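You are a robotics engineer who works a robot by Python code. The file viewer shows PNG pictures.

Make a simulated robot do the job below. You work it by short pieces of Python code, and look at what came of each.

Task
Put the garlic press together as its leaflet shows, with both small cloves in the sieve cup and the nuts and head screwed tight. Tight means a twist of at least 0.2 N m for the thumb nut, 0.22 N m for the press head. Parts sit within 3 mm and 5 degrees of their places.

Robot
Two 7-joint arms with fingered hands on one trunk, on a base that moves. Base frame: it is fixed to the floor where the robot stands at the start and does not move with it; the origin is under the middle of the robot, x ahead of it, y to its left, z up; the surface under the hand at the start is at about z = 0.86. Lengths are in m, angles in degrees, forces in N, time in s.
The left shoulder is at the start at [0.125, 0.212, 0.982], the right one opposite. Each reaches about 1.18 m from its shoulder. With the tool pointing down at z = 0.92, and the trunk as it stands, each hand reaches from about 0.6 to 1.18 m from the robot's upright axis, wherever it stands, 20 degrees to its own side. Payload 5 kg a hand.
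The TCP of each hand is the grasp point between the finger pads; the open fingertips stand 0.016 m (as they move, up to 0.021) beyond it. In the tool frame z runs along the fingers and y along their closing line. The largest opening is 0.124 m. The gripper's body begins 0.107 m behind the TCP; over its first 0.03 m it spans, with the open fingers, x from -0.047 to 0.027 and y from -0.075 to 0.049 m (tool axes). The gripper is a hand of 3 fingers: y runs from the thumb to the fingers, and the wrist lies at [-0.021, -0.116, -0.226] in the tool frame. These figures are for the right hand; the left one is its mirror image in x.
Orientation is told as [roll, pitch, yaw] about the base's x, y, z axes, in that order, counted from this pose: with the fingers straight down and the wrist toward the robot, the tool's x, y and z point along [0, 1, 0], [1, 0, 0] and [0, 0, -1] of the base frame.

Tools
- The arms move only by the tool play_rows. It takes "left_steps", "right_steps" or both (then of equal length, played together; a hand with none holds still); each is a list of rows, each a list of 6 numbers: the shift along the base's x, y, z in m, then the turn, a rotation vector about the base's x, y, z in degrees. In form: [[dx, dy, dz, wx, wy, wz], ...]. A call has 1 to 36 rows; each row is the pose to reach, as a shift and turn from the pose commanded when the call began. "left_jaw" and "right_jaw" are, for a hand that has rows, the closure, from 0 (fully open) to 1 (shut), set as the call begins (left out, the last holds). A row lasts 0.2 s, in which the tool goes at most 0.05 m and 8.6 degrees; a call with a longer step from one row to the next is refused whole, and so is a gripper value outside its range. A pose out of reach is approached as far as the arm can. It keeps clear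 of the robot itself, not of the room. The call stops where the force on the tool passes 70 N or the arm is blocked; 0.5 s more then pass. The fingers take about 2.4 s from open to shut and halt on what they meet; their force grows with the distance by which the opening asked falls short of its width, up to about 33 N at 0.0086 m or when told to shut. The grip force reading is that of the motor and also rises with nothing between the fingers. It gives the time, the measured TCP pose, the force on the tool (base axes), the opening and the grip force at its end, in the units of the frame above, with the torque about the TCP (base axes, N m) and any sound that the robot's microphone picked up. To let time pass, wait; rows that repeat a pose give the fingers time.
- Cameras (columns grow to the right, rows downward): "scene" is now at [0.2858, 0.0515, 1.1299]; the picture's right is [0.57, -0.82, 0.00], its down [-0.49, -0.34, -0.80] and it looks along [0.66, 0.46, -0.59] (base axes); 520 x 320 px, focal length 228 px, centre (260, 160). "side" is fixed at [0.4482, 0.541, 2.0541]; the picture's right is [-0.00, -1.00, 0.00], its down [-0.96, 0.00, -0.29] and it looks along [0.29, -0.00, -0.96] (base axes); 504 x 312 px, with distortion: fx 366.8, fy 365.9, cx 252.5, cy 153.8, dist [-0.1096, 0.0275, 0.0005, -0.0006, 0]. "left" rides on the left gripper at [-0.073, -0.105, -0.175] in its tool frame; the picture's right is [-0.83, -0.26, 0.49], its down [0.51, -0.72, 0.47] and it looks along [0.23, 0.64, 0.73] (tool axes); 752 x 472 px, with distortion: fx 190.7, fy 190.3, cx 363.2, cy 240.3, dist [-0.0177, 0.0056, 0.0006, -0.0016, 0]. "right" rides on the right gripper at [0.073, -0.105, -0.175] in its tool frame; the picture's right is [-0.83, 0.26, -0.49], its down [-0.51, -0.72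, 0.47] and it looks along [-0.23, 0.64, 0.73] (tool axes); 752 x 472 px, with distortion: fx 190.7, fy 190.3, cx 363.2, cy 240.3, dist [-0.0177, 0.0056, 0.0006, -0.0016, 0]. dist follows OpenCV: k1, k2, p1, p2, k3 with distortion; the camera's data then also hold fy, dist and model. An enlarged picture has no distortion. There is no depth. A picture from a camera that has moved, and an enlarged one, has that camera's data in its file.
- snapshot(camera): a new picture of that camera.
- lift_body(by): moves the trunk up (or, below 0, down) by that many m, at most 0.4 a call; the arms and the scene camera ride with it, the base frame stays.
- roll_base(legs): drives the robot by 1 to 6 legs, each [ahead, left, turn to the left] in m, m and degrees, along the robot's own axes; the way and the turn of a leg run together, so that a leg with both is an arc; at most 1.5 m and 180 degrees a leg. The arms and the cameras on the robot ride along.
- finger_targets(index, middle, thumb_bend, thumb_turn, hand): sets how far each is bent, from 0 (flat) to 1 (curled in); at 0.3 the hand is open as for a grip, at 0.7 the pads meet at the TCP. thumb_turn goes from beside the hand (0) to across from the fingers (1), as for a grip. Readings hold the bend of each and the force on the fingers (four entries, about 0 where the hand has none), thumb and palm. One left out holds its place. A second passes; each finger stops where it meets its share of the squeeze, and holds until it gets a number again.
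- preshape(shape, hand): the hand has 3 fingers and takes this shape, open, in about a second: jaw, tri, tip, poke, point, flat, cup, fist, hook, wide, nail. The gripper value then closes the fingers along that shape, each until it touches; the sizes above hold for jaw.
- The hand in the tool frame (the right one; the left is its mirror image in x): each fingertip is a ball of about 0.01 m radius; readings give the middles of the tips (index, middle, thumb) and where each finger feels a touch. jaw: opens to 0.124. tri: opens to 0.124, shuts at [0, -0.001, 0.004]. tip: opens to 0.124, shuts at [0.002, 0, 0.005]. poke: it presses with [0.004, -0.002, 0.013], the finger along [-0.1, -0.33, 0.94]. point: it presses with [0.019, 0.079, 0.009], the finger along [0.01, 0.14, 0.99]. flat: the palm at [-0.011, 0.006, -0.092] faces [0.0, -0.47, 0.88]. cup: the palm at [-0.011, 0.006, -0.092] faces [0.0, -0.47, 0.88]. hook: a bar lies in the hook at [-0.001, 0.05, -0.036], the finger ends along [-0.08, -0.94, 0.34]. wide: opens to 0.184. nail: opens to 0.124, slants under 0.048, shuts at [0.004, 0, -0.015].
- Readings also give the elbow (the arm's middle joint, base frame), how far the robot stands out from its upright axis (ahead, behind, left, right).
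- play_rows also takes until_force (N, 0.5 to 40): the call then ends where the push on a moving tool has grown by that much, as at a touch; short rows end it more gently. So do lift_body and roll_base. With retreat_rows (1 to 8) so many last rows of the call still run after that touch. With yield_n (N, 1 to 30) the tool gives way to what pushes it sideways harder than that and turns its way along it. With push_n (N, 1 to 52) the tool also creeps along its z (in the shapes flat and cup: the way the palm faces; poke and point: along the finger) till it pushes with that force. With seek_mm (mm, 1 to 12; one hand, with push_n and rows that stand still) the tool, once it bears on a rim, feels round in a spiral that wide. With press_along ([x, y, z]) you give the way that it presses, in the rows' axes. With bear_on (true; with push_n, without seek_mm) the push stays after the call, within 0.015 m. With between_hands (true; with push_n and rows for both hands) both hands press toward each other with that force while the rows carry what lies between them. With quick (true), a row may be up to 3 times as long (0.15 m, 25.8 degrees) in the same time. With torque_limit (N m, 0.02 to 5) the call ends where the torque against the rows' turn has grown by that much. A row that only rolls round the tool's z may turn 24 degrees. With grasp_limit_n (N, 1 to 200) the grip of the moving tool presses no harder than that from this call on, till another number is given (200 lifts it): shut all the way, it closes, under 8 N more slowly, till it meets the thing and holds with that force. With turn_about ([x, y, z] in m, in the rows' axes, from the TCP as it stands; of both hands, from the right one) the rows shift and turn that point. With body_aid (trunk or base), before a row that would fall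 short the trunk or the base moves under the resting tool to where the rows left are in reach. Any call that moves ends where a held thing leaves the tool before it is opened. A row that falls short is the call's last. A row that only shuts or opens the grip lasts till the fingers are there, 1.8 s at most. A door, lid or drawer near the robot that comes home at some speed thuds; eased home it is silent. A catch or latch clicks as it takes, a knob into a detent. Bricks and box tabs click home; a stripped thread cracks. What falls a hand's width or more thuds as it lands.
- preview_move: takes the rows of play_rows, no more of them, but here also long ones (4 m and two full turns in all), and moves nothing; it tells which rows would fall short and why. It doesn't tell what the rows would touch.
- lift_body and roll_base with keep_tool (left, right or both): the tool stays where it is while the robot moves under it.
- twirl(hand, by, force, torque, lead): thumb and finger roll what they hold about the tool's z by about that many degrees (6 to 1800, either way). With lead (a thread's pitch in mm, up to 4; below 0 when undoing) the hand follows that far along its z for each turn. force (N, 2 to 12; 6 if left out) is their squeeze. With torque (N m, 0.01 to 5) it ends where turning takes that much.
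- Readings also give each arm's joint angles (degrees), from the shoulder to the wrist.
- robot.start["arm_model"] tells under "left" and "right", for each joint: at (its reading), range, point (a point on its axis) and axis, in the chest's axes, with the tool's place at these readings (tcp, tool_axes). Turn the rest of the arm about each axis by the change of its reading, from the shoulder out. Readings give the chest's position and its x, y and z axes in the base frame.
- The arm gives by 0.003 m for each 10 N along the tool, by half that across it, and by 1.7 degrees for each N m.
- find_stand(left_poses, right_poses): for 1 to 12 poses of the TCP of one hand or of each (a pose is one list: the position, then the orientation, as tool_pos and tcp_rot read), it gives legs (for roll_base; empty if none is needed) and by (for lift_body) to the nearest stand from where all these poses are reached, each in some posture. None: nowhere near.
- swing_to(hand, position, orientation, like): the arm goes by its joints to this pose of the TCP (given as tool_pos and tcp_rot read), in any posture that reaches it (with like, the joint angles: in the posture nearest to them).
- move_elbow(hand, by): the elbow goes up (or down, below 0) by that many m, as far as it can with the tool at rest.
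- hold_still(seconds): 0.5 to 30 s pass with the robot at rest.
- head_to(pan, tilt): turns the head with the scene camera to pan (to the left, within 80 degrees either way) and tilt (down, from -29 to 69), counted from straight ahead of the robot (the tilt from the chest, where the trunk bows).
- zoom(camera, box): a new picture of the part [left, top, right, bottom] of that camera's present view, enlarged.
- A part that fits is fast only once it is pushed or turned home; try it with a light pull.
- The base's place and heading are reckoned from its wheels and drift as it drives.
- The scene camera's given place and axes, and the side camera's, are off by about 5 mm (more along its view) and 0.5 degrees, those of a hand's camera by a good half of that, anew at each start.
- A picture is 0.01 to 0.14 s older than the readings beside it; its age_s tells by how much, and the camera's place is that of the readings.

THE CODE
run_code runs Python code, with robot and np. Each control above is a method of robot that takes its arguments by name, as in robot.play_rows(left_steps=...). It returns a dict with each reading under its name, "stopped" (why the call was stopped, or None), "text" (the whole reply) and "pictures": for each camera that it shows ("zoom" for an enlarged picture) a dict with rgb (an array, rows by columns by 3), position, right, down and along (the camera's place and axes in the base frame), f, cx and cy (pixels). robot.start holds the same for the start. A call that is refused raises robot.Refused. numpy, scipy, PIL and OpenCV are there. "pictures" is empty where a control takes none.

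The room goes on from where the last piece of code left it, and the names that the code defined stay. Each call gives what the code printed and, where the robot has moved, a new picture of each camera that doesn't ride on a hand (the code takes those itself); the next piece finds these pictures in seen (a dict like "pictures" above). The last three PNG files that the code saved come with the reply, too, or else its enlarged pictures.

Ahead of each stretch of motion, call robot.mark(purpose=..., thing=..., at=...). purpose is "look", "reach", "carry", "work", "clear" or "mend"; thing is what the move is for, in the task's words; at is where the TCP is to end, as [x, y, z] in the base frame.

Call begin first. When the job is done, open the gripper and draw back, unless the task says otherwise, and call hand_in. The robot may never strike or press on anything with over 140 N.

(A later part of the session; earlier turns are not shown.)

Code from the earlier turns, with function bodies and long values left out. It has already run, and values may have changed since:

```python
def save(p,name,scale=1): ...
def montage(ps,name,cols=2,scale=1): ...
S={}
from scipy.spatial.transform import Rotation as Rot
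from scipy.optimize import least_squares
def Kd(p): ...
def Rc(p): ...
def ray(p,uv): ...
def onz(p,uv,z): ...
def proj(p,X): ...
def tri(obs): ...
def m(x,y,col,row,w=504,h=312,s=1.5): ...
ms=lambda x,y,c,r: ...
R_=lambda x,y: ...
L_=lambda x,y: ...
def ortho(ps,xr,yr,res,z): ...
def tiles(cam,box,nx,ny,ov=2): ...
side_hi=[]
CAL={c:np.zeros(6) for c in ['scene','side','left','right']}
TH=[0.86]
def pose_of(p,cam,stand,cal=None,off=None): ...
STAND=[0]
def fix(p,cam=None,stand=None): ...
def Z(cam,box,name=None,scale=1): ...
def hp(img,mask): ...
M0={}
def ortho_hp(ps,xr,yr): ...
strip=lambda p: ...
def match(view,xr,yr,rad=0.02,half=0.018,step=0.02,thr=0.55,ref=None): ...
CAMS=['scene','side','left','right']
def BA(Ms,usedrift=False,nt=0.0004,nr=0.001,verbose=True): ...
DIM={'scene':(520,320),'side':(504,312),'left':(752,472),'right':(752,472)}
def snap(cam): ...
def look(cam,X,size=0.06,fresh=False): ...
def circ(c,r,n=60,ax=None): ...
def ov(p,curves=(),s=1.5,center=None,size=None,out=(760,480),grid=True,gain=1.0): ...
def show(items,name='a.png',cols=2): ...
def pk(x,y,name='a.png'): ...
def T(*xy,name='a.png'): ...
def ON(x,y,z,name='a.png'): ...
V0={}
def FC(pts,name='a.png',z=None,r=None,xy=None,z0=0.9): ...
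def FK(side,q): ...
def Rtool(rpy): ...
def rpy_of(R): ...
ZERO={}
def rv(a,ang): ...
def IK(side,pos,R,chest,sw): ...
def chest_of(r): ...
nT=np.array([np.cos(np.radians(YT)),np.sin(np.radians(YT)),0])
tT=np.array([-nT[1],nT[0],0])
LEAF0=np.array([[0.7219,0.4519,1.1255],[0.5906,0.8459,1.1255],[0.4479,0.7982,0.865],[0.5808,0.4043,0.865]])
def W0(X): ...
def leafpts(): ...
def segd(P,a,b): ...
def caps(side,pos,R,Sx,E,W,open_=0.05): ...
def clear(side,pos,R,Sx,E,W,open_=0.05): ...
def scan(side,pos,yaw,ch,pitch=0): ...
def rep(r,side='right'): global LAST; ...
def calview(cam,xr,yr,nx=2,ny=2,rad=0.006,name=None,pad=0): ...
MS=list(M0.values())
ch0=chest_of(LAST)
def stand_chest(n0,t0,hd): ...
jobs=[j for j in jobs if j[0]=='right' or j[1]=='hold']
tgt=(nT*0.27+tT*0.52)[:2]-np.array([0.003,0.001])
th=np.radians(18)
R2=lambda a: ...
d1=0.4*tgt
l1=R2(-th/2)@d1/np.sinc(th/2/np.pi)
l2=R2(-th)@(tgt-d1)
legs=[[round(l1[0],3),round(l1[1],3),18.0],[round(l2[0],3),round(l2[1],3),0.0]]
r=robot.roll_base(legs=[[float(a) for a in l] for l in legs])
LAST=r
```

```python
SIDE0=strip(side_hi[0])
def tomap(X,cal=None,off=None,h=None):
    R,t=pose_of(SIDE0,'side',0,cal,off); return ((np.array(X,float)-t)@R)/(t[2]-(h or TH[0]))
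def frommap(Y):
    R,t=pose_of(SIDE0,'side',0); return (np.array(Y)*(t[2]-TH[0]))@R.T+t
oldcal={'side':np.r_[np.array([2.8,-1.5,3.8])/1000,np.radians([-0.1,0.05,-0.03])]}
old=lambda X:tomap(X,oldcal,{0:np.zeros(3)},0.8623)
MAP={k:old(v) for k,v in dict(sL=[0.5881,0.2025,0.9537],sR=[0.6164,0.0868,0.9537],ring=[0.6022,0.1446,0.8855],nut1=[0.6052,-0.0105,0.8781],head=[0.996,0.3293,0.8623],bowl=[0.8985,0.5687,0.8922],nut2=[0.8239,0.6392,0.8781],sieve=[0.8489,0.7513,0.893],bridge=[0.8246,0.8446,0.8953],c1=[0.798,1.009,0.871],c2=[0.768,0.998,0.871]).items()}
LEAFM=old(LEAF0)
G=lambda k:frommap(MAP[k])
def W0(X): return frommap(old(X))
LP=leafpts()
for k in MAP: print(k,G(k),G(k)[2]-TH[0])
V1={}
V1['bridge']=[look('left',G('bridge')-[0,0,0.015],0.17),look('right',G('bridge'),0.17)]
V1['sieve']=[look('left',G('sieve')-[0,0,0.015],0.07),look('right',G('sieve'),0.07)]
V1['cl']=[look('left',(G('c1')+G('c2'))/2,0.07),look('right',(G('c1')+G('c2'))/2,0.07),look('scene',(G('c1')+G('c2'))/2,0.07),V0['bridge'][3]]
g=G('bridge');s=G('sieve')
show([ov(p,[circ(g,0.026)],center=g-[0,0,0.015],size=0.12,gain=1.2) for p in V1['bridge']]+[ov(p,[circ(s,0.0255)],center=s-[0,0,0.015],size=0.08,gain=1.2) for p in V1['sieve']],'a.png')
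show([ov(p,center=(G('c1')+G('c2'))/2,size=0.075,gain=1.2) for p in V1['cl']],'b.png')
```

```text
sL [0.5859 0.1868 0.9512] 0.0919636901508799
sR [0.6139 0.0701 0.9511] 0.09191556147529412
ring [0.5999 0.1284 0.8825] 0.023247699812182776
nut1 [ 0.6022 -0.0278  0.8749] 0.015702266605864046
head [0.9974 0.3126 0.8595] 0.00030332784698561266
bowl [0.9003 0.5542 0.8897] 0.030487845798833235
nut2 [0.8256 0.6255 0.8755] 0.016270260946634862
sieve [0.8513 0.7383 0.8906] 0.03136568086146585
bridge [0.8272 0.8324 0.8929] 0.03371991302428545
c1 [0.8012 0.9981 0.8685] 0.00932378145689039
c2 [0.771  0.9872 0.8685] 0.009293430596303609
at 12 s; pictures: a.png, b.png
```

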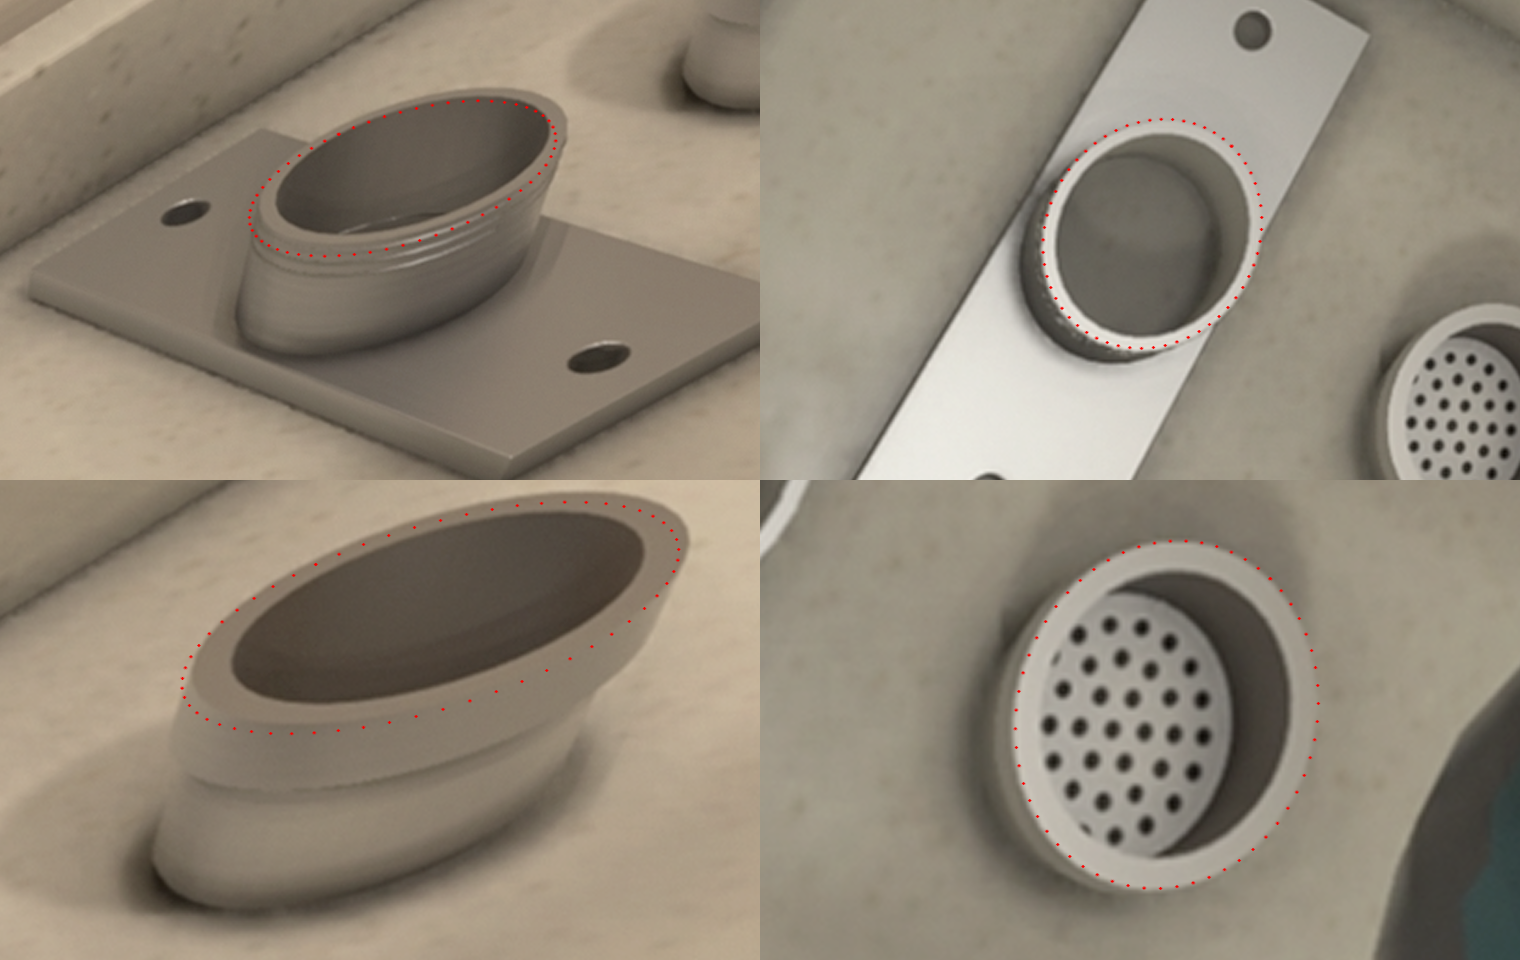

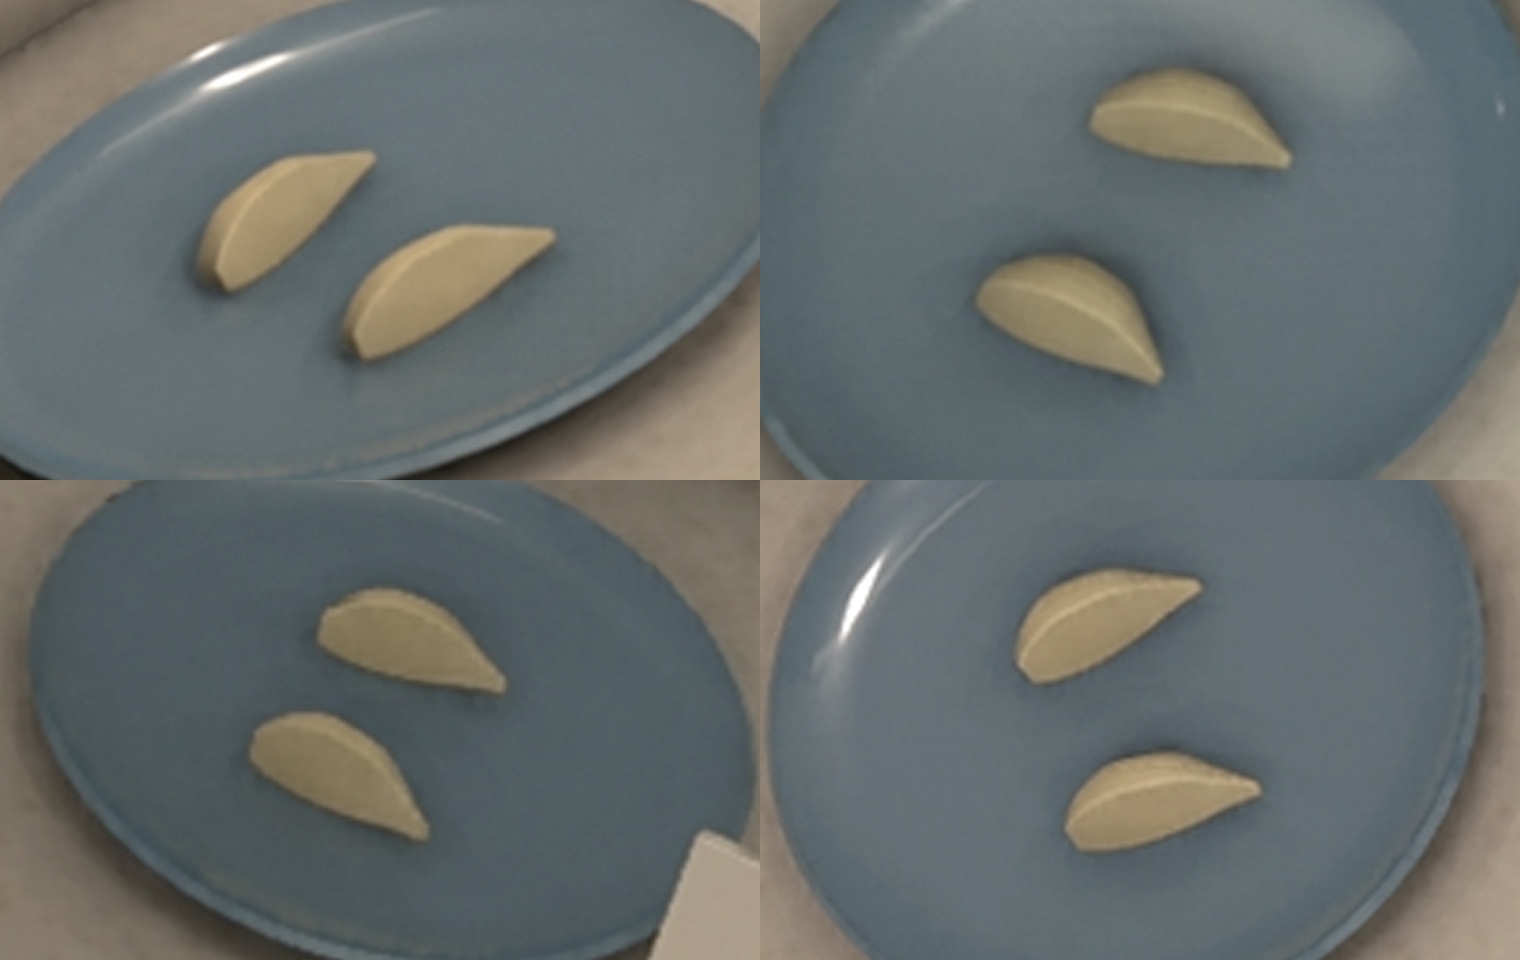

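```python
h=TH[0]
bi=FC([(277,208),(325,233),(430,214),(520,170),(551,124),(490,97),(400,112),(310,162),(1057,243),(1165,134),(1250,225),(1141,335)]);print('barrel in',bi,bi[0][2]-h)
si=FC([(232,662),(320,703),(480,670),(600,605),(645,550),(570,512),(420,542),(290,607),(1180,571),(1290,705),(1155,857),(1042,720)]);print('sieve in',si,si[0][2]-h)
print('sieve out',FC([(690,538),(590,491),(400,526),(240,608),(187,680),(1175,540),(1319,705),(1150,889),(1014,720)],z=si[0][2]))
f=FC([(172,765),(230,788),(300,791),(400,777),(500,747),(600,690)],xy=si[0][:2],r=0.0255);print('flange bottom',f,f[0][2]-h)
print('sieve body',FC([(153,855),(185,897),(260,909),(380,890),(480,845)],xy=si[0][:2],z=h+0.002))
Hf=T((186,213),(1252,31));print('hole far',Hf,Hf[0][2]-h); Hn=ON(599,357,Hf[0][2]);print(Hn,np.linalg.norm(Hn-Hf[0]),(Hn+Hf[0])/2,np.degrees(np.arctan2(*(Hf[0]-Hn)[1::-1])))
print('hole dia',FC([(568,365),(630,350),(590,373),(608,342)],z=Hf[0][2]))
b='b.png'
for n,pts in dict(c1tip=[(374,157),(1290,160),(505,685),(1201,585)],c1root=[(224,283),(1094,121),(320,632),(1026,672)],c2tip=[(553,235),(1160,377),(427,835),(1261,790)],c2root=[(360,350),(980,298),(253,752),(1073,838)],c1ridge=[(270,170),(1170,105),(390,600),(1095,594)],c2ridge=[(432,240),(1065,295),(325,722),(1150,779)]).items():
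    X,e=T(*pts,name=b); MAP[n]=tomap(X); print(n,X,round(X[2]-h,4),e)
print('c1 back',ON(1178,69,h+0.007,b),'front',ON(1170,160,h+0.005,b),ON(295,245,h+0.005,b),ON(410,675,h+0.005,b))
print('c2 back',ON(1090,260,h+0.007,b),'front',ON(1055,350,h+0.005,b),ON(455,308,h+0.005,b),ON(330,806,h+0.005,b))
print('plate rim',FC([(30,650),(100,520),(755,760),(700,610),(600,530),(200,880),(770,720),(830,535),(1482,620),(1420,850),(830,900),(200,58),(100,125),(700,10),(760,245),(560,410)],b))
MAP['sieve']=tomap(si[0][:3]);MAP['bridge']=tomap(bi[0][:3]);MAP['Hf']=tomap(Hf[0]);MAP['Hn']=tomap(Hn)
```

```text
barrel in (array([0.826 , 0.8315, 0.896 , 0.0224]), 0.86) 0.03673542566373966
sieve in (array([0.8503, 0.738 , 0.8919, 0.0204]), 0.85) 0.03265839306449081
sieve out (array([0.8506, 0.7382, 0.8919, 0.0256]), 0.35)
flange bottom (array([0.8503, 0.738 , 0.8817, 0.0255]), 0.35) 0.022516083267029696
sieve body (array([0.8503, 0.738 , 0.8612, 0.0219]), 0.36)
hole far (array([0.8835, 0.8466, 0.8684]), array([0.41, 0.41])) 0.009181285956942009
[0.7676 0.8171 0.8684] 0.1196380578113617 [0.8255 0.8318 0.8684] 14.320476803936643
hole dia (array([0.7674, 0.8171, 0.8684, 0.0049]), 0.08)
c1tip [0.8088 0.9867 0.8661] 0.0069 [0.79 0.76 0.58 0.4 ]
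c1root [0.794  1.0118 0.8665] 0.0073 [0.6  0.43 0.27 0.62]
c2tip [0.7754 0.9739 0.8661] 0.0069 [0.5  0.71 0.47 0.34]
c2root [0.767  1.0016 0.8663] 0.0071 [0.18 0.62 0.42 0.71]
c1ridge [0.8023 1.0029 0.8754] 0.0162 [0.99 2.67 2.45 4.46]
c2ridge [0.7733 0.991  0.8757] 0.0164 [0.76 1.64 2.7  3.74]
c1 back [0.8069 1.0102 0.8662] front [0.7975 1.     0.8642] [0.7978 1.0004 0.8642] [0.8007 0.9983 0.8642]
c2 back [0.78   0.9956 0.8662] front [0.7687 0.9886 0.8642] [0.7699 0.9879 0.8642] [0.7699 0.9877 0.8642]
plate rim (array([0.7934, 0.9957, 0.8661, 0.055 ]), 1.15)
at 12 s; pictures: none, as the robot has not moved
```

```python
from scipy.interpolate import CubicSpline, PchipInterpolator
from scipy.spatial.transform import Slerp
def cur(side='right'): return np.array(LAST[side+'_tool_pos']),Rtool(LAST[side+'_tcp_rot'])
def swivel(side='right',r=None):
    r=r or LAST; cp,cR=chest_of(r); _,_,pts=FK(side,r[side+'_joint angles']); pts=pts@cR.T+cp
    Sx,E,W=pts[1],pts[3],pts[5];u=(W-Sx)/np.linalg.norm(W-Sx);e2=np.array([0,0,1.])-u*u[2];e2/=np.linalg.norm(e2);e1=np.cross(e2,u)*(1 if side=='left' else -1)
    return np.degrees(np.arctan2((E-Sx)@e2,(E-Sx)@e1)),Sx,E,W
def caps(side,pos,R,Sx,E,W,open_=0.04):
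    mx=1 if side=='right' else -1; tl=lambda v:np.array(pos)+R@(np.array(v)*[mx,1,1]); f=(E-W)/np.linalg.norm(E-W)
    return dict(upper=(Sx,E,0.062),fore=(E,W,0.052),barrel=(W+0.13*f,W+0.25*f,0.072),hand=(W,tl([-0.01,-0.03,-0.11]),0.047),cam=(tl([0.073,-0.105,-0.175]),tl([0.075,-0.12,-0.19]),0.028),
      fing=(tl([-0.004,0.03,-0.09]),tl([-0.004,open_+0.01,-0.01]),0.028),thumb=(tl([0,-0.04,-0.09]),tl([0,-open_-0.01,-0.005]),0.02))
def status(side='right'):
    sw,Sx,E,W=swivel(side);p,R=cur(side);c=clear(side,p,R,Sx,E,W,LAST[side+'_grip_width']/2); print('   swivel %.0f clearance %.3f %s tips'%(sw,c[0],c[1]),LAST[side+'_fingertips'],'ff',LAST[side+'_finger forces'])
def path(wps,side='right',v=0.042,w=7.5,ease=2.5,start=None):
    """wps: list of (pos,yaw) or (pos,[r,p,y]); smooth path through them; returns poses per row"""
    p0=np.array(LAST[side+'_tool_pos']) if start is None else np.array(start[0]); e0=np.array(LAST[side+'_tcp_rot'],float) if start is None else np.array(start[1],float)
    K=[np.r_[p0,e0]]+[np.r_[p,([0,0,e] if np.isscalar(e) else e)] for p,e in wps]; K=np.array(K,float)
    cost=lambda D:np.maximum(np.linalg.norm(D[:,:3],axis=1)/v,np.linalg.norm(D[:,3:],axis=1)/w)
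    s=np.r_[0,np.cumsum(cost(np.diff(K,axis=0))+1e-6)]
    f=PchipInterpolator(s,K); ss=np.linspace(0,s[-1],800);Q=f(ss);L=np.r_[0,np.cumsum(cost(np.diff(Q,axis=0)))]
    n=max(1,int(np.ceil(L[-1]+min(ease,L[-1]*1.0+0.5)))); ta=min(ease,n/2); tt=np.arange(1,n+1); vm=L[-1]/(n-ta)
    d=np.where(tt<ta,vm*tt**2/(2*ta),np.where(tt>n-ta,L[-1]-vm*(n-tt)**2/(2*ta),vm*(tt-ta/2)))
    return f(np.interp(d,L,ss))
def torows(Q,side='right',start=None):
    p0,Rs=cur(side) if start is None else (np.array(start[0]),Rtool(start[1])); out=[];prev=np.zeros(3)
    for q in Q:
        w=Rot.from_matrix(Rtool(q[3:])@Rs.T).as_rotvec(degrees=True); a=np.linalg.norm(w)
        if a>1e-6:
            w=min([w*(a+360*k)/a for k in(-1,0,1)],key=lambda x:np.linalg.norm(x-prev))
        prev=w; out.append([float(x) for x in np.r_[q[:3]-p0,w]])
    return out
def check(Q,side='right',sws=(-30,-15,0,15,30,45),open_=0.04):
    ch=chest_of(LAST);Sx=ch[1]@ZERO[side]['pts'][1]+ch[0]
    for sw in sws:
        cs=[]
        for q in Q:
            R=Rtool(q[3:]);o,E,W=IK(side,q[:3],R,ch,sw)
            cs.append((clear(side,q[:3],R,Sx,E,W,open_) if E is not None else (-1,'reach'))+(len(o),))
        k=int(np.argmin([c[0] for c in cs])); print('  sw',sw,'min clear %.3f %s at row %d/%d; end %.3f; rows w/o IK %d'%(cs[k][0],cs[k][1],k+1,len(Q),cs[-1][0],sum(c[2]==0 for c in cs)))
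def go(Q,side='right',jaw=None,start=None,**kw):
    rows=torows(Q,side,start); assert len(rows)<=36,len(rows)
    if jaw is not None: kw[side+'_jaw']=float(jaw)
    r=robot.play_rows(**{side+'_steps':rows},**kw); rep(r,side); status(side); return r
def prev(Q,side='right'): print(robot.preview_move(**{side+'_steps':torows(Q,side)})['text'])
def tcp_for(c,yaw,off):
    """TCP position that puts tool-frame point off at c"""
    return np.array(c)-Rtool([0,0,yaw])@np.array(off)
status()
bw=G('bowl'); yawB=95
hov=tcp_for([bw[0],bw[1],TH[0]+0.095],yawB,[-0.003,0,0])
Q=path([(hov+[-0.012,0.012,0.13],yawB-6),(hov,yawB)]); print(len(Q)); check(Q); prev(Q)
robot.mark(purpose='look',thing='garlic press base',at=LAST['right_tool_pos'])
r=robot.head_to(pan=-55,tilt=48); rep(r)
```

```text
swivel -23 clearance 0.079 wall_fing tips [[0.0087, 0.0707, 0.0033], [-0.0148, 0.0716, 0.0048], [-0.0002, -0.0727, 0.0022]] ff [0.0, 0.1, 0.0, 0.0, 0.0, 0.1]
18
  sw -30 min clear 0.060 leaf_barrel at row 18/18; end 0.060; rows w/o IK 0
  sw -15 min clear 0.064 wall_fore at row 18/18; end 0.064; rows w/o IK 0
  sw 0 min clear 0.064 wall_fore at row 18/18; end 0.064; rows w/o IK 0
  sw 15 min clear 0.064 wall_fore at row 18/18; end 0.064; rows w/o IK 0
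  sw 30 min clear 0.064 wall_fore at row 18/18; end 0.064; rows w/o IK 0
  sw 45 min clear 0.064 wall_fore at row 18/18; end 0.064; rows w/o IK 1
every row is in reach
right fingertips at the last pose, as now bent (base frame): [[0.882, 0.623, 0.95], [0.906, 0.626, 0.949], [0.903, 0.481, 0.953]]
stopped None | time 14.4 | tool_pos [0.769, 0.8516, 1.4655] | tcp_rot [0.0, -0.3, 18.0] | contact_force [0.0, -0.3, 0.1] | moment [0.0, -0.02, -0.03] | grip_width 0.1238 | grasp_force 0.1 | joint angles [104.6, 13.7, -56.4, 90.7, 57.0, -111.9, 61.1] | elbow [0.687, 0.4313, 1.4375] | chest position [0.1305, 0.5602, 1.3746]
at 14 s; pictures: scene, side
```

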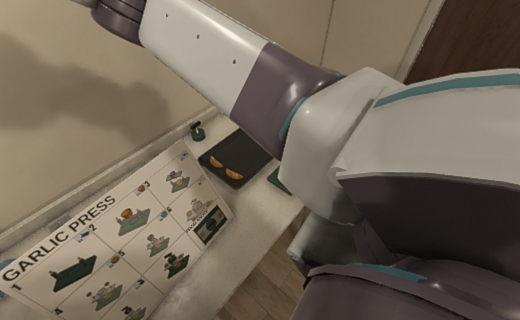

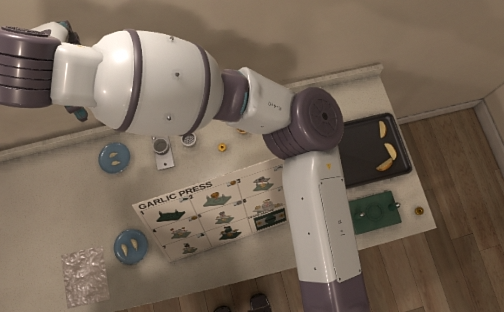

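```python
robot.mark(purpose='reach',thing='bowl',at=[float(a) for a in hov-[0,0,0.065]])
r=go(Q,jaw=0.36)
for c in CAMS: snap(c)
MS.append(calview('right',(0.75,1.1),(0.3,0.9),2,3,rad=0.008,name='bowlhover'))
BA(MS,usedrift=True)
bw=G('bowl');print(bw,cur()[0])
tips=lambda side='right':np.array(LAST[side+'_fingertips'])@cur(side)[1].T+cur(side)[0]
show([ov(S['right']),ov(look('right',bw+[0,0,0.03],0.16),[circ(bw,0.028),*[[t] for t in tips()]]),ov(look('left',bw+[0,0,0.03],0.16),[circ(bw,0.028),*[[t] for t in tips()]]),ov(look('side',bw+[0,0,0.03],0.16),[circ(bw,0.028),*[[t] for t in tips()]])],'a.png')
```

```text
stopped None | time 18.5 | tool_pos [0.8977, 0.5536, 0.9533] | tcp_rot [0.1, 0.1, 95.0] | contact_force [-0.1, -0.8, 1.0] | moment [0.03, 0.0, 0.0] | grip_width 0.0795 | grasp_force 0.1 | joint angles [60.6, 45.5, -52.5, 81.7, 92.6, -70.5, -54.4] | elbow [0.5934, 0.1532, 1.1657] | chest position [0.1291, 0.5612, 1.3746]
   >> ["right joints allow a turn about the tool's z of: [200.0, -130.0]"]
   swivel -23 clearance 0.065 wall_fore tips [[0.0077, 0.0485, 0.005], [-0.0156, 0.0495, 0.005], [0.0004, -0.0498, 0.0041]] ff [0.0, 0.0, 0.1, 0.0, 0.0, 0.0]
bowlhover right 110 mean shift mm [ 2.9  -1.11]
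scene [-1.7  4.  -1.8] [-0.07 -0.45 -0.14] sd [1.  1.4 1.4] [0.03 0.08 0.06]
side [ 2.5 -1.4 -2.2] [-0.06  0.04  0.07] sd [0.9 1.  1.8] [0.01 0.03 0.09]
left [-1.3  1.1 -0.3] [-0.04 -0.14  0.48] sd [1.3 1.  1.6] [0.06 0.06 0.07]
right [ 0.8  1.5 -2. ] [0.03 0.   0.01] sd [1.  0.9 1.3] [0.05 0.05 0.07]
off [-0.0029 -0.0148 -0.0041] h 0.8599 0.0017
  None scene 279 rms mm 0.1 [0.15 0.03 0.21] [ 0.012  0.005 -0.004]
  None right 300 rms mm 0.12 [-0.45 -0.1   0.45] [ 0.009 -0.044 -0.011]
  None left 218 rms mm 0.08 [-0.28 -0.24 -0.18] [-0.016 -0.016 -0.022]
  up scene 347 rms mm 0.09 [ 0.35  0.14 -0.11] [ 0.009 -0.002 -0.003]
  up right 393 rms mm 0.12 [0.21 0.19 0.11] [ 0.078  0.029 -0.012]
  st1 left 418 rms mm 0.1 [0.16 0.35 0.18] [0.031 0.031 0.007]
  st1 right 425 rms mm 0.1 [ 0.23  0.01 -0.42] [-0.024 -0.037 -0.003]
  st1 scene 368 rms mm 0.07 [-0.45 -0.34 -0.12] [-0.018 -0.006  0.017]
  bowlhover right 110 rms mm 0.09 [ 0.06 -0.02 -0.14] [-0.035 -0.055  0.027]
[0.8984 0.5531 0.8904] [0.8977 0.5536 0.9533]
at 18 s; pictures: scene, side, a.png
```

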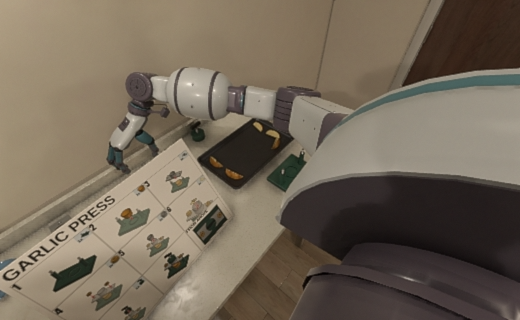

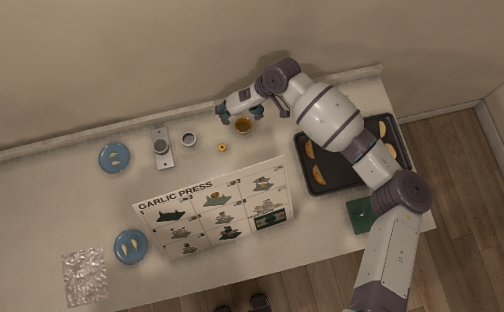

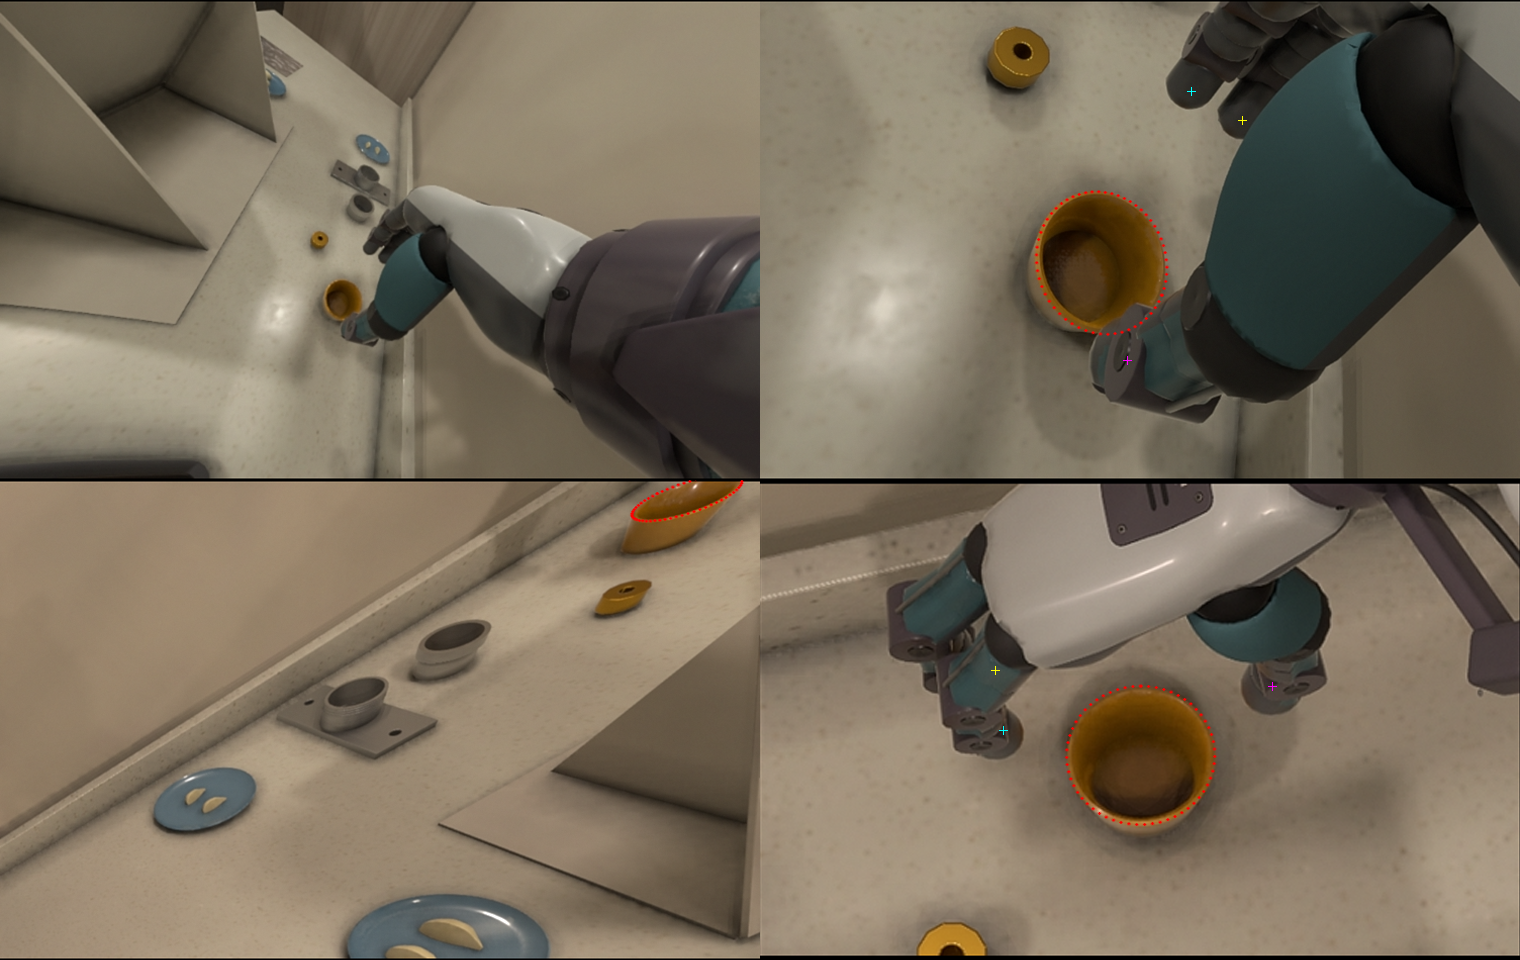

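```python
g=tcp_for([bw[0],bw[1],TH[0]+0.0245],yawB,[-0.003,0,0])
Q=path([(g,yawB)],v=0.025);check(Q,sws=(-23,))
go(Q)
Z6=[[0,0,0,0,0,0]]
def grip(jaw,side='right',n=1,**kw):
    r=robot.play_rows(**{side+'_steps':Z6*n,side+'_jaw':float(jaw)},**kw); rep(r,side); status(side); return r
r=grip(1.0,grasp_limit_n=14); print(r['text'])
for c in ['right','side']: snap(c)
show([ov(look('right',bw,0.10),[circ(bw,0.028),*[[t] for t in tips()]]),ov(look('side',bw,0.12),[circ(bw,0.028),*[[t] for t in tips()]])],'a.png')
```

```text
sw -23 min clear 0.054 leaf_barrel at row 6/6; end 0.054; rows w/o IK 0
stopped None | time 19.9 | tool_pos [0.8941, 0.5514, 0.8851] | tcp_rot [0.1, 0.1, 94.9] | contact_force [0.3, -0.4, 0.4] | moment [0.04, -0.01, -0.01] | grip_width 0.0795 | grasp_force 0.0 | joint angles [57.3, 43.9, -53.7, 77.9, 91.9, -66.5, -58.8] | elbow [0.5811, 0.1612, 1.1456] | chest position [0.1303, 0.563, 1.3736]
   >> ["right joints allow a turn about the tool's z of: [150.0, -130.0]"]
   swivel -22 clearance 0.055 leaf_barrel tips [[0.0077, 0.0485, 0.005], [-0.0156, 0.0495, 0.005], [0.0004, -0.0498, 0.0041]] ff [0.0, 0.0, 0.0, 0.0, 0.1, 0.1]
stopped None | time 21.8 | tool_pos [0.8941, 0.5514, 0.8855] | tcp_rot [0.1, 0.1, 94.9] | contact_force [-0.1, 0.4, 0.0] | moment [-0.02, -0.01, -0.03] | grip_width 0.0442 | grasp_force 14.3 | joint angles [57.3, 43.9, -53.7, 78.0, 91.9, -66.5, -58.8] | elbow [0.5851, 0.1603, 1.1427] | chest position [0.1303, 0.5629, 1.3736]
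   >> ["right joints allow a turn about the tool's z of: [150.0, -130.0]"]
   swivel -22 clearance 0.054 leaf_barrel tips [[0.0082, 0.0304, 0.0047], [-0.015, 0.0297, 0.005], [0.0003, -0.0357, 0.0038]] ff [4.1, 2.1, 0.0, 0.0, 6.3, 0.1]
time: 21.8
left_tool_pos: [0.3243, 1.2788, 1.1586]
left_tcp_rot: [0.0, 0.0, 18.2]
left_contact_force: [-0.8, 0.2, -0.2]
left_mean force: [-0.05, -0.08, 0.12]
left_moment: [-0.01, -0.01, 0.02]
left_grip_width: 0.1238
left_grasp_force: 0.3
left_shape: jaw
left_bend: [0.3, 0.3, 0.3, 0.97]
left_finger forces: [0.0, 0.0, 0.0, 0.1, 0.1, 0.0]
left_fingertips: [[-0.0083, 0.0711, 0.0042], [0.0157, 0.0705, 0.0055], [-0.0002, -0.0721, 0.0025]]
left_joint angles: [-48.5, 62.8, 71.7, 121.9, 79.6, -70.0, 6.2]
left_elbow: [-0.1967, 1.14, 1.2636]
right_tool_pos: [0.8941, 0.5514, 0.8855]
right_tcp_rot: [0.1, 0.1, 94.9]
right_contact_force: [-0.1, 0.4, 0.0]
right_mean force: [0.2, -0.02, -0.08]
right_moment: [-0.02, -0.01, -0.03]
right_grip_width: 0.0442
right_grasp_force: 14.3
right_shape: jaw
right_bend: [0.57, 0.57, 0.55, 1.0]
right_finger forces: [4.1, 2.1, 0.0, 0.0, 6.3, 0.1]
right_fingertips: [[0.0082, 0.0304, 0.0047], [-0.015, 0.0297, 0.005], [0.0003, -0.0357, 0.0038]]
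right_touch: [[0.0049, 0.023, 0.0038], [-0.0116, 0.0226, 0.0021], [-0.0005, -0.027, 0.0018]]
right_joint angles: [57.3, 43.9, -53.7, 78.0, 91.9, -66.5, -58.8]
right_elbow: [0.5851, 0.1603, 1.1427]
right joints allow a turn about the tool's z of: [150.0, -130.0]
trunk travel left (down, up): [-0.554, 0.01]
robot x, y, heading: [0.136, 0.5672, 18.0]
stands out: [0.77, 0.26, 0.744, 0.616]
chest position: [0.1303, 0.5629, 1.3736]
chest axes: [[0.938, 0.308, -0.1589], [-0.312, 0.9501, 0.0], [0.1509, 0.0495, 0.9873]]
head pan, tilt: [-55.0, 48.1]
at 22 s; pictures: scene, side, a.png
```

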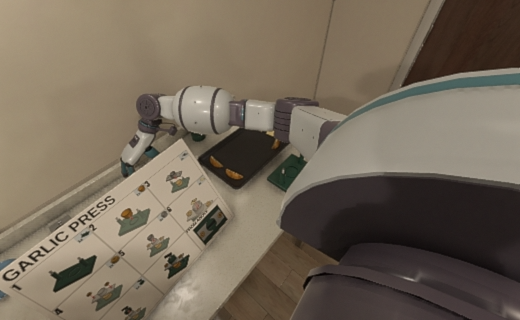

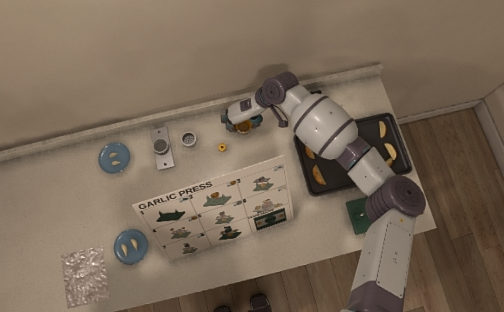

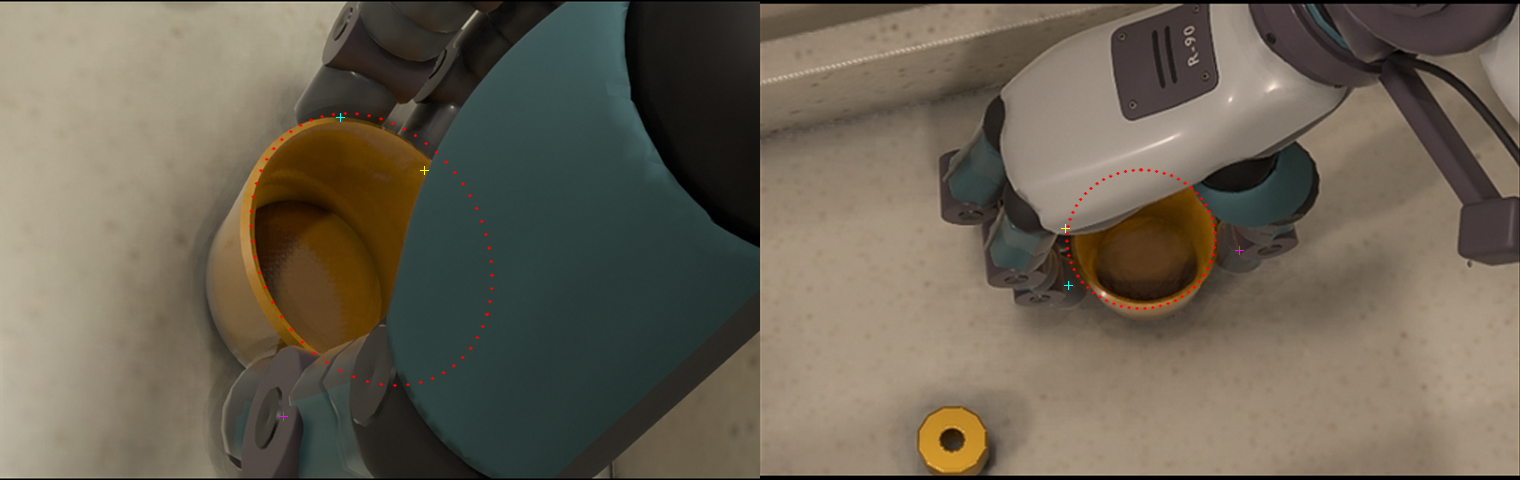

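```python
p,R=cur(); bowl_t=np.array([-0.003,-0.0013,(p[2]-TH[0])])   # bottom centre in the tool frame
rg=G('ring'); yawP=13.5
hov=tcp_for(rg+[0,0,0.018],yawP,bowl_t)
Q=path([(p+[0,-0.003,0.07],95),([0.86,0.37,1.04],80),([0.69,0.17,1.05],35),([hov[0]+0.003,hov[1],1.0],yawP+1),(hov,yawP)]); print(len(Q)); check(Q,sws=(-35,-22,-10)); prev(Q); print(Q)
```

```text
21
  sw -35 min clear 0.045 leaf_barrel at row 1/21; end 0.237; rows w/o IK 0
  sw -22 min clear 0.056 leaf_barrel at row 1/21; end 0.237; rows w/o IK 0
  sw -10 min clear 0.066 leaf_barrel at row 1/21; end 0.237; rows w/o IK 0
every row is in reach
right fingertips at the last pose, as now bent (base frame): [[0.626, 0.147, 0.922], [0.632, 0.125, 0.922], [0.564, 0.124, 0.923]]
[[ 0.8941  0.5514  0.8936  0.087   0.087  94.9271]
 [ 0.8941  0.5508  0.9179  0.046   0.046  94.979 ]
 [ 0.8941  0.5483  0.9562  0.      0.     94.9993]
 [ 0.891   0.5243  0.9873  0.      0.     93.484 ]
 [ 0.8855  0.4894  1.0069  0.      0.     90.9398]
 [ 0.879   0.4522  1.0214  0.      0.     87.988 ]
 [ 0.8714  0.414   1.0323  0.      0.     84.6401]
 [ 0.8617  0.3754  1.0394  0.      0.     80.6568]
 [ 0.8465  0.3381  1.0426  0.      0.     75.4675]
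 [ 0.8257  0.3035  1.0449  0.      0.     69.4461]
 [ 0.8014  0.2713  1.0467  0.      0.     62.9181]
 [ 0.7746  0.2411  1.0481  0.      0.     55.9997]
 [ 0.7459  0.2132  1.0492  0.      0.     48.7969]
 [ 0.7167  0.1887  1.0498  0.      0.     41.5725]
 [ 0.6873  0.1684  1.0499  0.      0.     34.3484]
 [ 0.6564  0.1527  1.0427  0.      0.     27.1237]
 [ 0.6246  0.1394  1.0271  0.      0.     19.8991]
 [ 0.6009  0.1311  0.9975  0.      0.     14.4088]
 [ 0.5987  0.1311  0.9591  0.      0.     13.664 ]
 [ 0.5982  0.1311  0.9348  0.      0.     13.5102]
 [ 0.5982  0.1311  0.9267  0.      0.     13.5   ]]
at 22 s; pictures: scene, side
```

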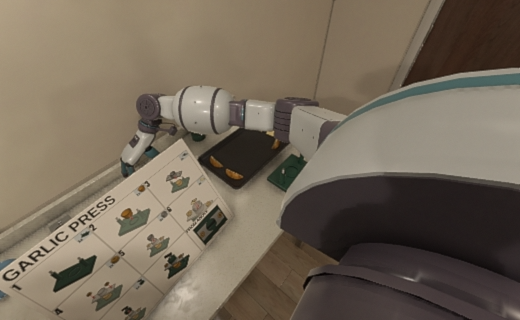

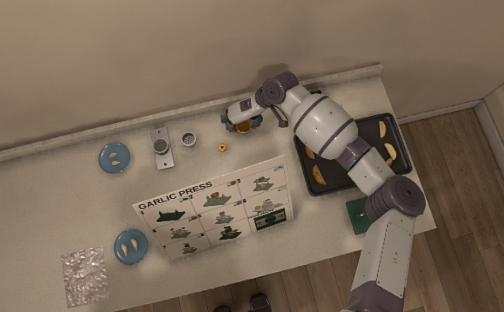

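```python
MS.append(calview('right',(0.75,1.1),(0.35,0.8),2,3,rad=0.005,name='bowlgrasp'))
MS.append(calview('left',(0.3,1.0),(0.5,1.25),2,3,rad=0.006,name='sway'))
robot.mark(purpose='carry',thing='bowl',at=[float(a) for a in hov-[0,0,0.022]])
go(Q)
for c in CAMS: snap(c)
MS.append(calview('right',(0.5,0.75),(-0.06,0.45),2,3,rad=0.006,name='bowlplace'))
BA(MS,usedrift=True)
rg=G('ring');p,R=cur();bc=p+R@bowl_t;print(rg,bc)
cv=[circ(rg,0.023),circ(bc,0.022),circ(bc+[0,0,0.0305],0.028),[G('sL')],[G('sR')]]
show([ov(look(c,rg+[0,0,0.03],0.15),cv,gain=1.3) for c in ['right','scene','side']]+[ov(S['right'])],'a.png')
```

```text
bowlgrasp right 84 mean shift mm [1.49 0.84]
sway left 416 mean shift mm [ 1.11 -0.85]
stopped None | time 26.7 | tool_pos [0.6001, 0.134, 0.925] | tcp_rot [-0.1, -0.1, 13.7] | contact_force [-0.7, -0.6, -0.7] | moment [-0.01, -0.03, 0.03] | grip_width 0.0428 | grasp_force 13.8 | joint angles [65.6, 113.2, -102.9, 130.3, 20.4, -22.5, 69.1] | elbow [0.2281, -0.1044, 1.4498] | chest position [0.1284, 0.5636, 1.3752]
   >> ["right joints allow a turn about the tool's z of: [120.0, -300.0]"]
   swivel 36 clearance 0.236 leaf_fing tips [[0.0087, 0.0293, 0.0052], [-0.0166, 0.0289, 0.0054], [0.0011, -0.0351, 0.0033]] ff [9.2, 4.6, 0.1, 0.0, 13.4, 0.1]
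bowlplace right 58 mean shift mm [ 0.73 -0.57]
scene [-2.   4.  -1.7] [-0.07 -0.39 -0.09] sd [0.5 1.4 1.1] [0.03 0.05 0.04]
side [ 2.7 -1.8 -2. ] [-0.05  0.06  0.14] sd [0.5 0.7 1.7] [0.01 0.02 0.05]
left [-1.2  0.6  0.1] [ 0.01 -0.12  0.52] sd [0.9 0.9 1.3] [0.04 0.04 0.04]
right [ 0.9  1.6 -1.7] [-0.03  0.04  0.07] sd [0.9 0.8 1.3] [0.03 0.03 0.04]
off [-0.004  -0.0146 -0.0041] h 0.8598 0.0017
  None scene 279 rms mm 0.1 [ 0.19 -0.12  0.2 ] [ 0.01   0.005 -0.006]
  None right 300 rms mm 0.12 [-0.49 -0.17  0.53] [ 0.015 -0.058  0.008]
  None left 218 rms mm 0.08 [-0.23  0.01 -0.15] [-0.012  0.002 -0.031]
  up scene 347 rms mm 0.09 [ 0.37  0.2  -0.12] [ 0.008 -0.002 -0.004]
  up right 393 rms mm 0.12 [0.15 0.1  0.21] [0.084 0.014 0.007]
  st1 left 418 rms mm 0.1 [0.02 0.72 0.26] [ 0.027  0.051 -0.001]
  st1 right 425 rms mm 0.1 [ 0.15 -0.01 -0.27] [-0.014 -0.046  0.016]
  st1 scene 368 rms mm 0.07 [-0.54 -0.27 -0.1 ] [-0.016 -0.006  0.018]
  bowlhover right 110 rms mm 0.09 [-0.44 -0.45  0.02] [-0.041 -0.019  0.046]
  bowlgrasp right 84 rms mm 0.09 [0.49 0.45 0.03] [-0.001 -0.052 -0.056]
  sway left 416 rms mm 0.1 [ 0.18 -0.63 -0.1 ] [ 0.006 -0.04   0.013]
  bowlplace right 58 rms mm 0.05 [ 0.13  0.18 -0.5 ] [-0.013  0.031 -0.025]
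[0.5967 0.1278 0.883 ] [0.5996 0.1307 0.8994]
at 27 s; pictures: scene, side, a.png
```

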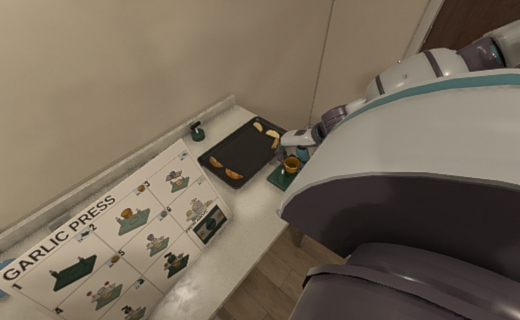

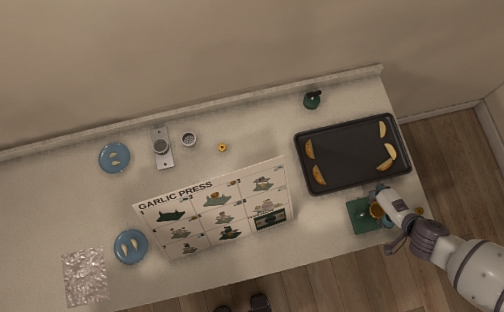

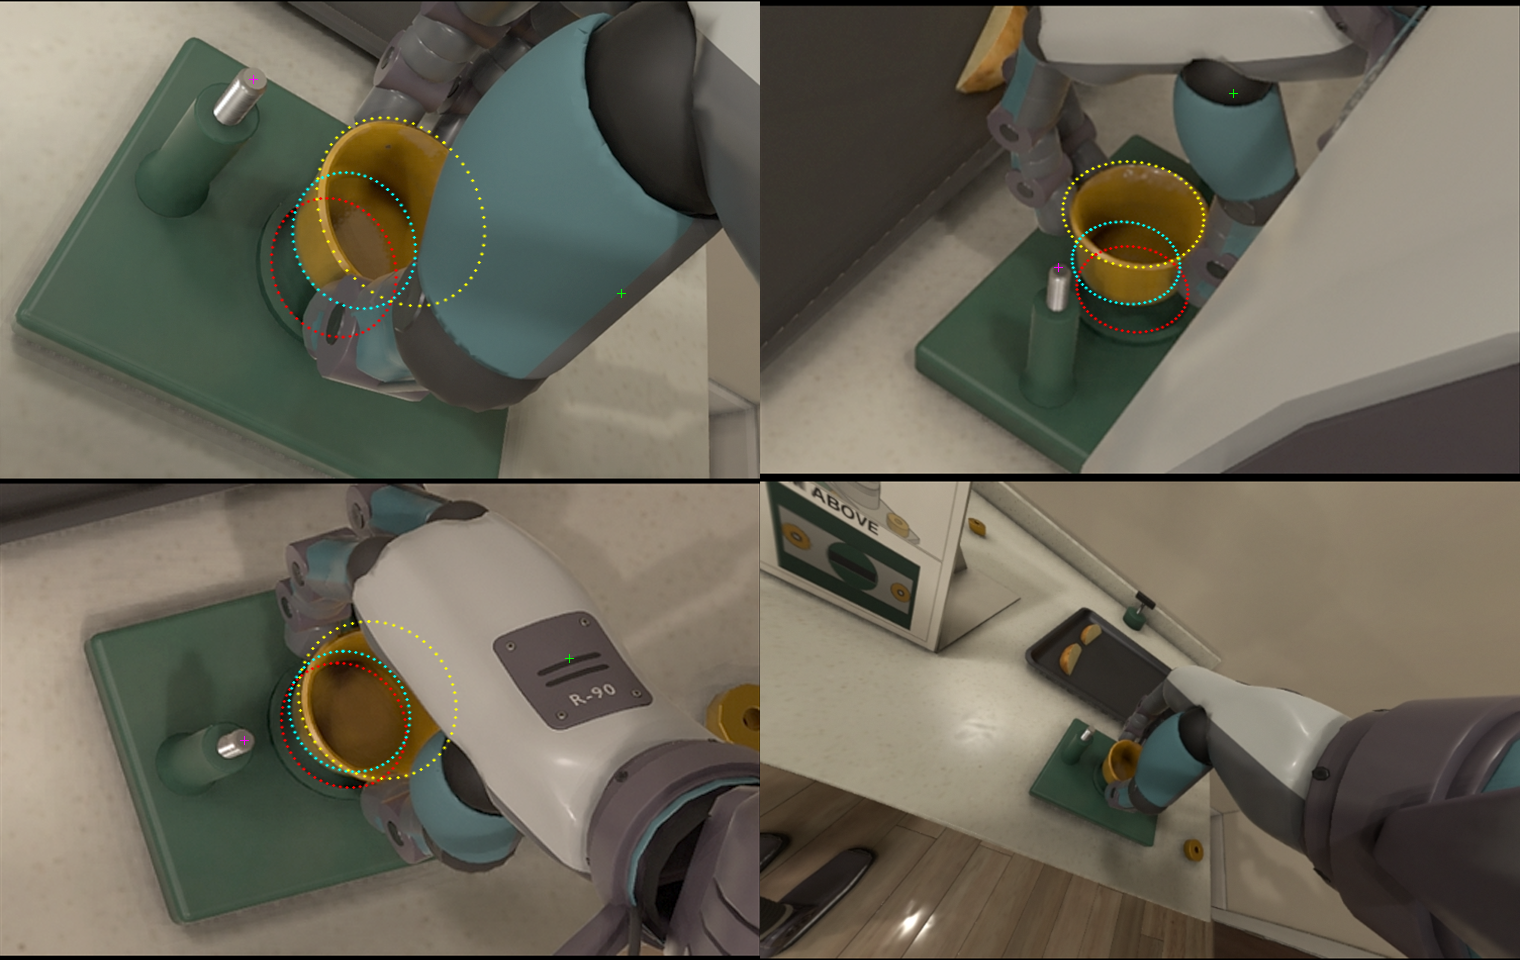

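```python
NU={}
_Z=Z
def Z(cam,box,name=None,scale=1):
    p=_Z(cam,box,name,scale)
    if cam in NU and NU[cam][0]==LAST['time']: p['nu']=NU[cam][1]
    return p
def fix(p,cam=None,stand=None):
    cam=cam or p['cam']; stand=p.get('stand',0) if stand is None else stand
    R,t=pose_of(p,cam,stand)
    if p.get('nu') is not None: n=p['nu']; R=Rot.from_rotvec(n[3:]).as_matrix()@R; t=t+n[:3]
    q=dict(p); q.update(position=t,right=R[:,0],down=R[:,1],along=R[:,2]); return q
def solve_nu(M):
    R,t=pose_of(M['p'],M['p']['cam'],M['p']['stand']);Rq,tq=pose_of(M['q'],'side',0)
    def hit(R,t,d):
        v=d@R.T; return (t+v*((TH[0]-t[2])/v[:,2:3]))[:,:2]
    tg=hit(Rq,tq,M['dq'])
    s=least_squares(lambda n:np.r_[((hit(Rot.from_rotvec(n[3:]).as_matrix()@R,t+n[:3],M['dp'])-tg)/0.0002).ravel(),n[:3]/0.001,n[3:]/0.002],np.zeros(6),x_scale=0.001)
    return s.x,s.fun[:-6].std()*0.2
def loc(cam,xr=(0.48,0.78),yr=(-0.07,0.45),nx=2,ny=3,name=None,keep=False):
    NU.pop(cam,None); M=calview(cam,xr,yr,nx,ny,rad=0.006,name=name)
    if len(M['raw'])<6: return M
    n,e=solve_nu(M); NU[cam]=(LAST['time'],n); S[cam]['nu']=n; print('   nu',(n[:3]*1000).round(2),np.degrees(n[3:]).round(3),'rms',round(e,2))
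    M.pop('view')
    if keep: MS.append(M)
    return M
MS.append(calview('scene',(0.48,1.1),(-0.07,0.6),2,2,name='press'))
BA(MS,usedrift=True,nt=0.0007,nr=0.001,verbose=False); print(CAL,TH)
loc('right');loc('scene',(0.48,1.1),(-0.07,0.6),2,2)
rg=G('ring')
cv=[[G('sL')],[rg]]
VV=[look(c,rg+[0,0,0.025],0.085) for c in ['right','scene','side']]
show([ov(p,[circ(rg,0.0272,40)],center=rg+[0,0,0.025],size=0.085,gain=1.4) for p in VV]+[ov(look('right',G('sL'),0.04),cv,gain=1.3)],'a.png')
```

```text
press scene 148 mean shift mm [1.14 0.21]
{'scene': array([-0.0023,  0.0035, -0.0016, -0.0012, -0.007 , -0.0016]), 'side': array([ 0.0024, -0.0019, -0.0021, -0.0009,  0.001 ,  0.0024]), 'left': array([-0.0015,  0.0006, -0.    ,  0.0003, -0.0021,  0.0091]), 'right': array([ 0.0008,  0.0012, -0.002 , -0.0005,  0.0008,  0.0013])} [np.float64(0.8602452374574666)]
None right 89 mean shift mm [-0.38 -0.1 ]
   nu [-0.07  0.23 -0.51] [-0.008  0.032 -0.034] rms 0.06
None scene 149 mean shift mm [0.45 0.35]
   nu [ 0.31 -0.05  0.03] [ 0.023 -0.008  0.013] rms 0.07
at 27 s; pictures: a.png
```

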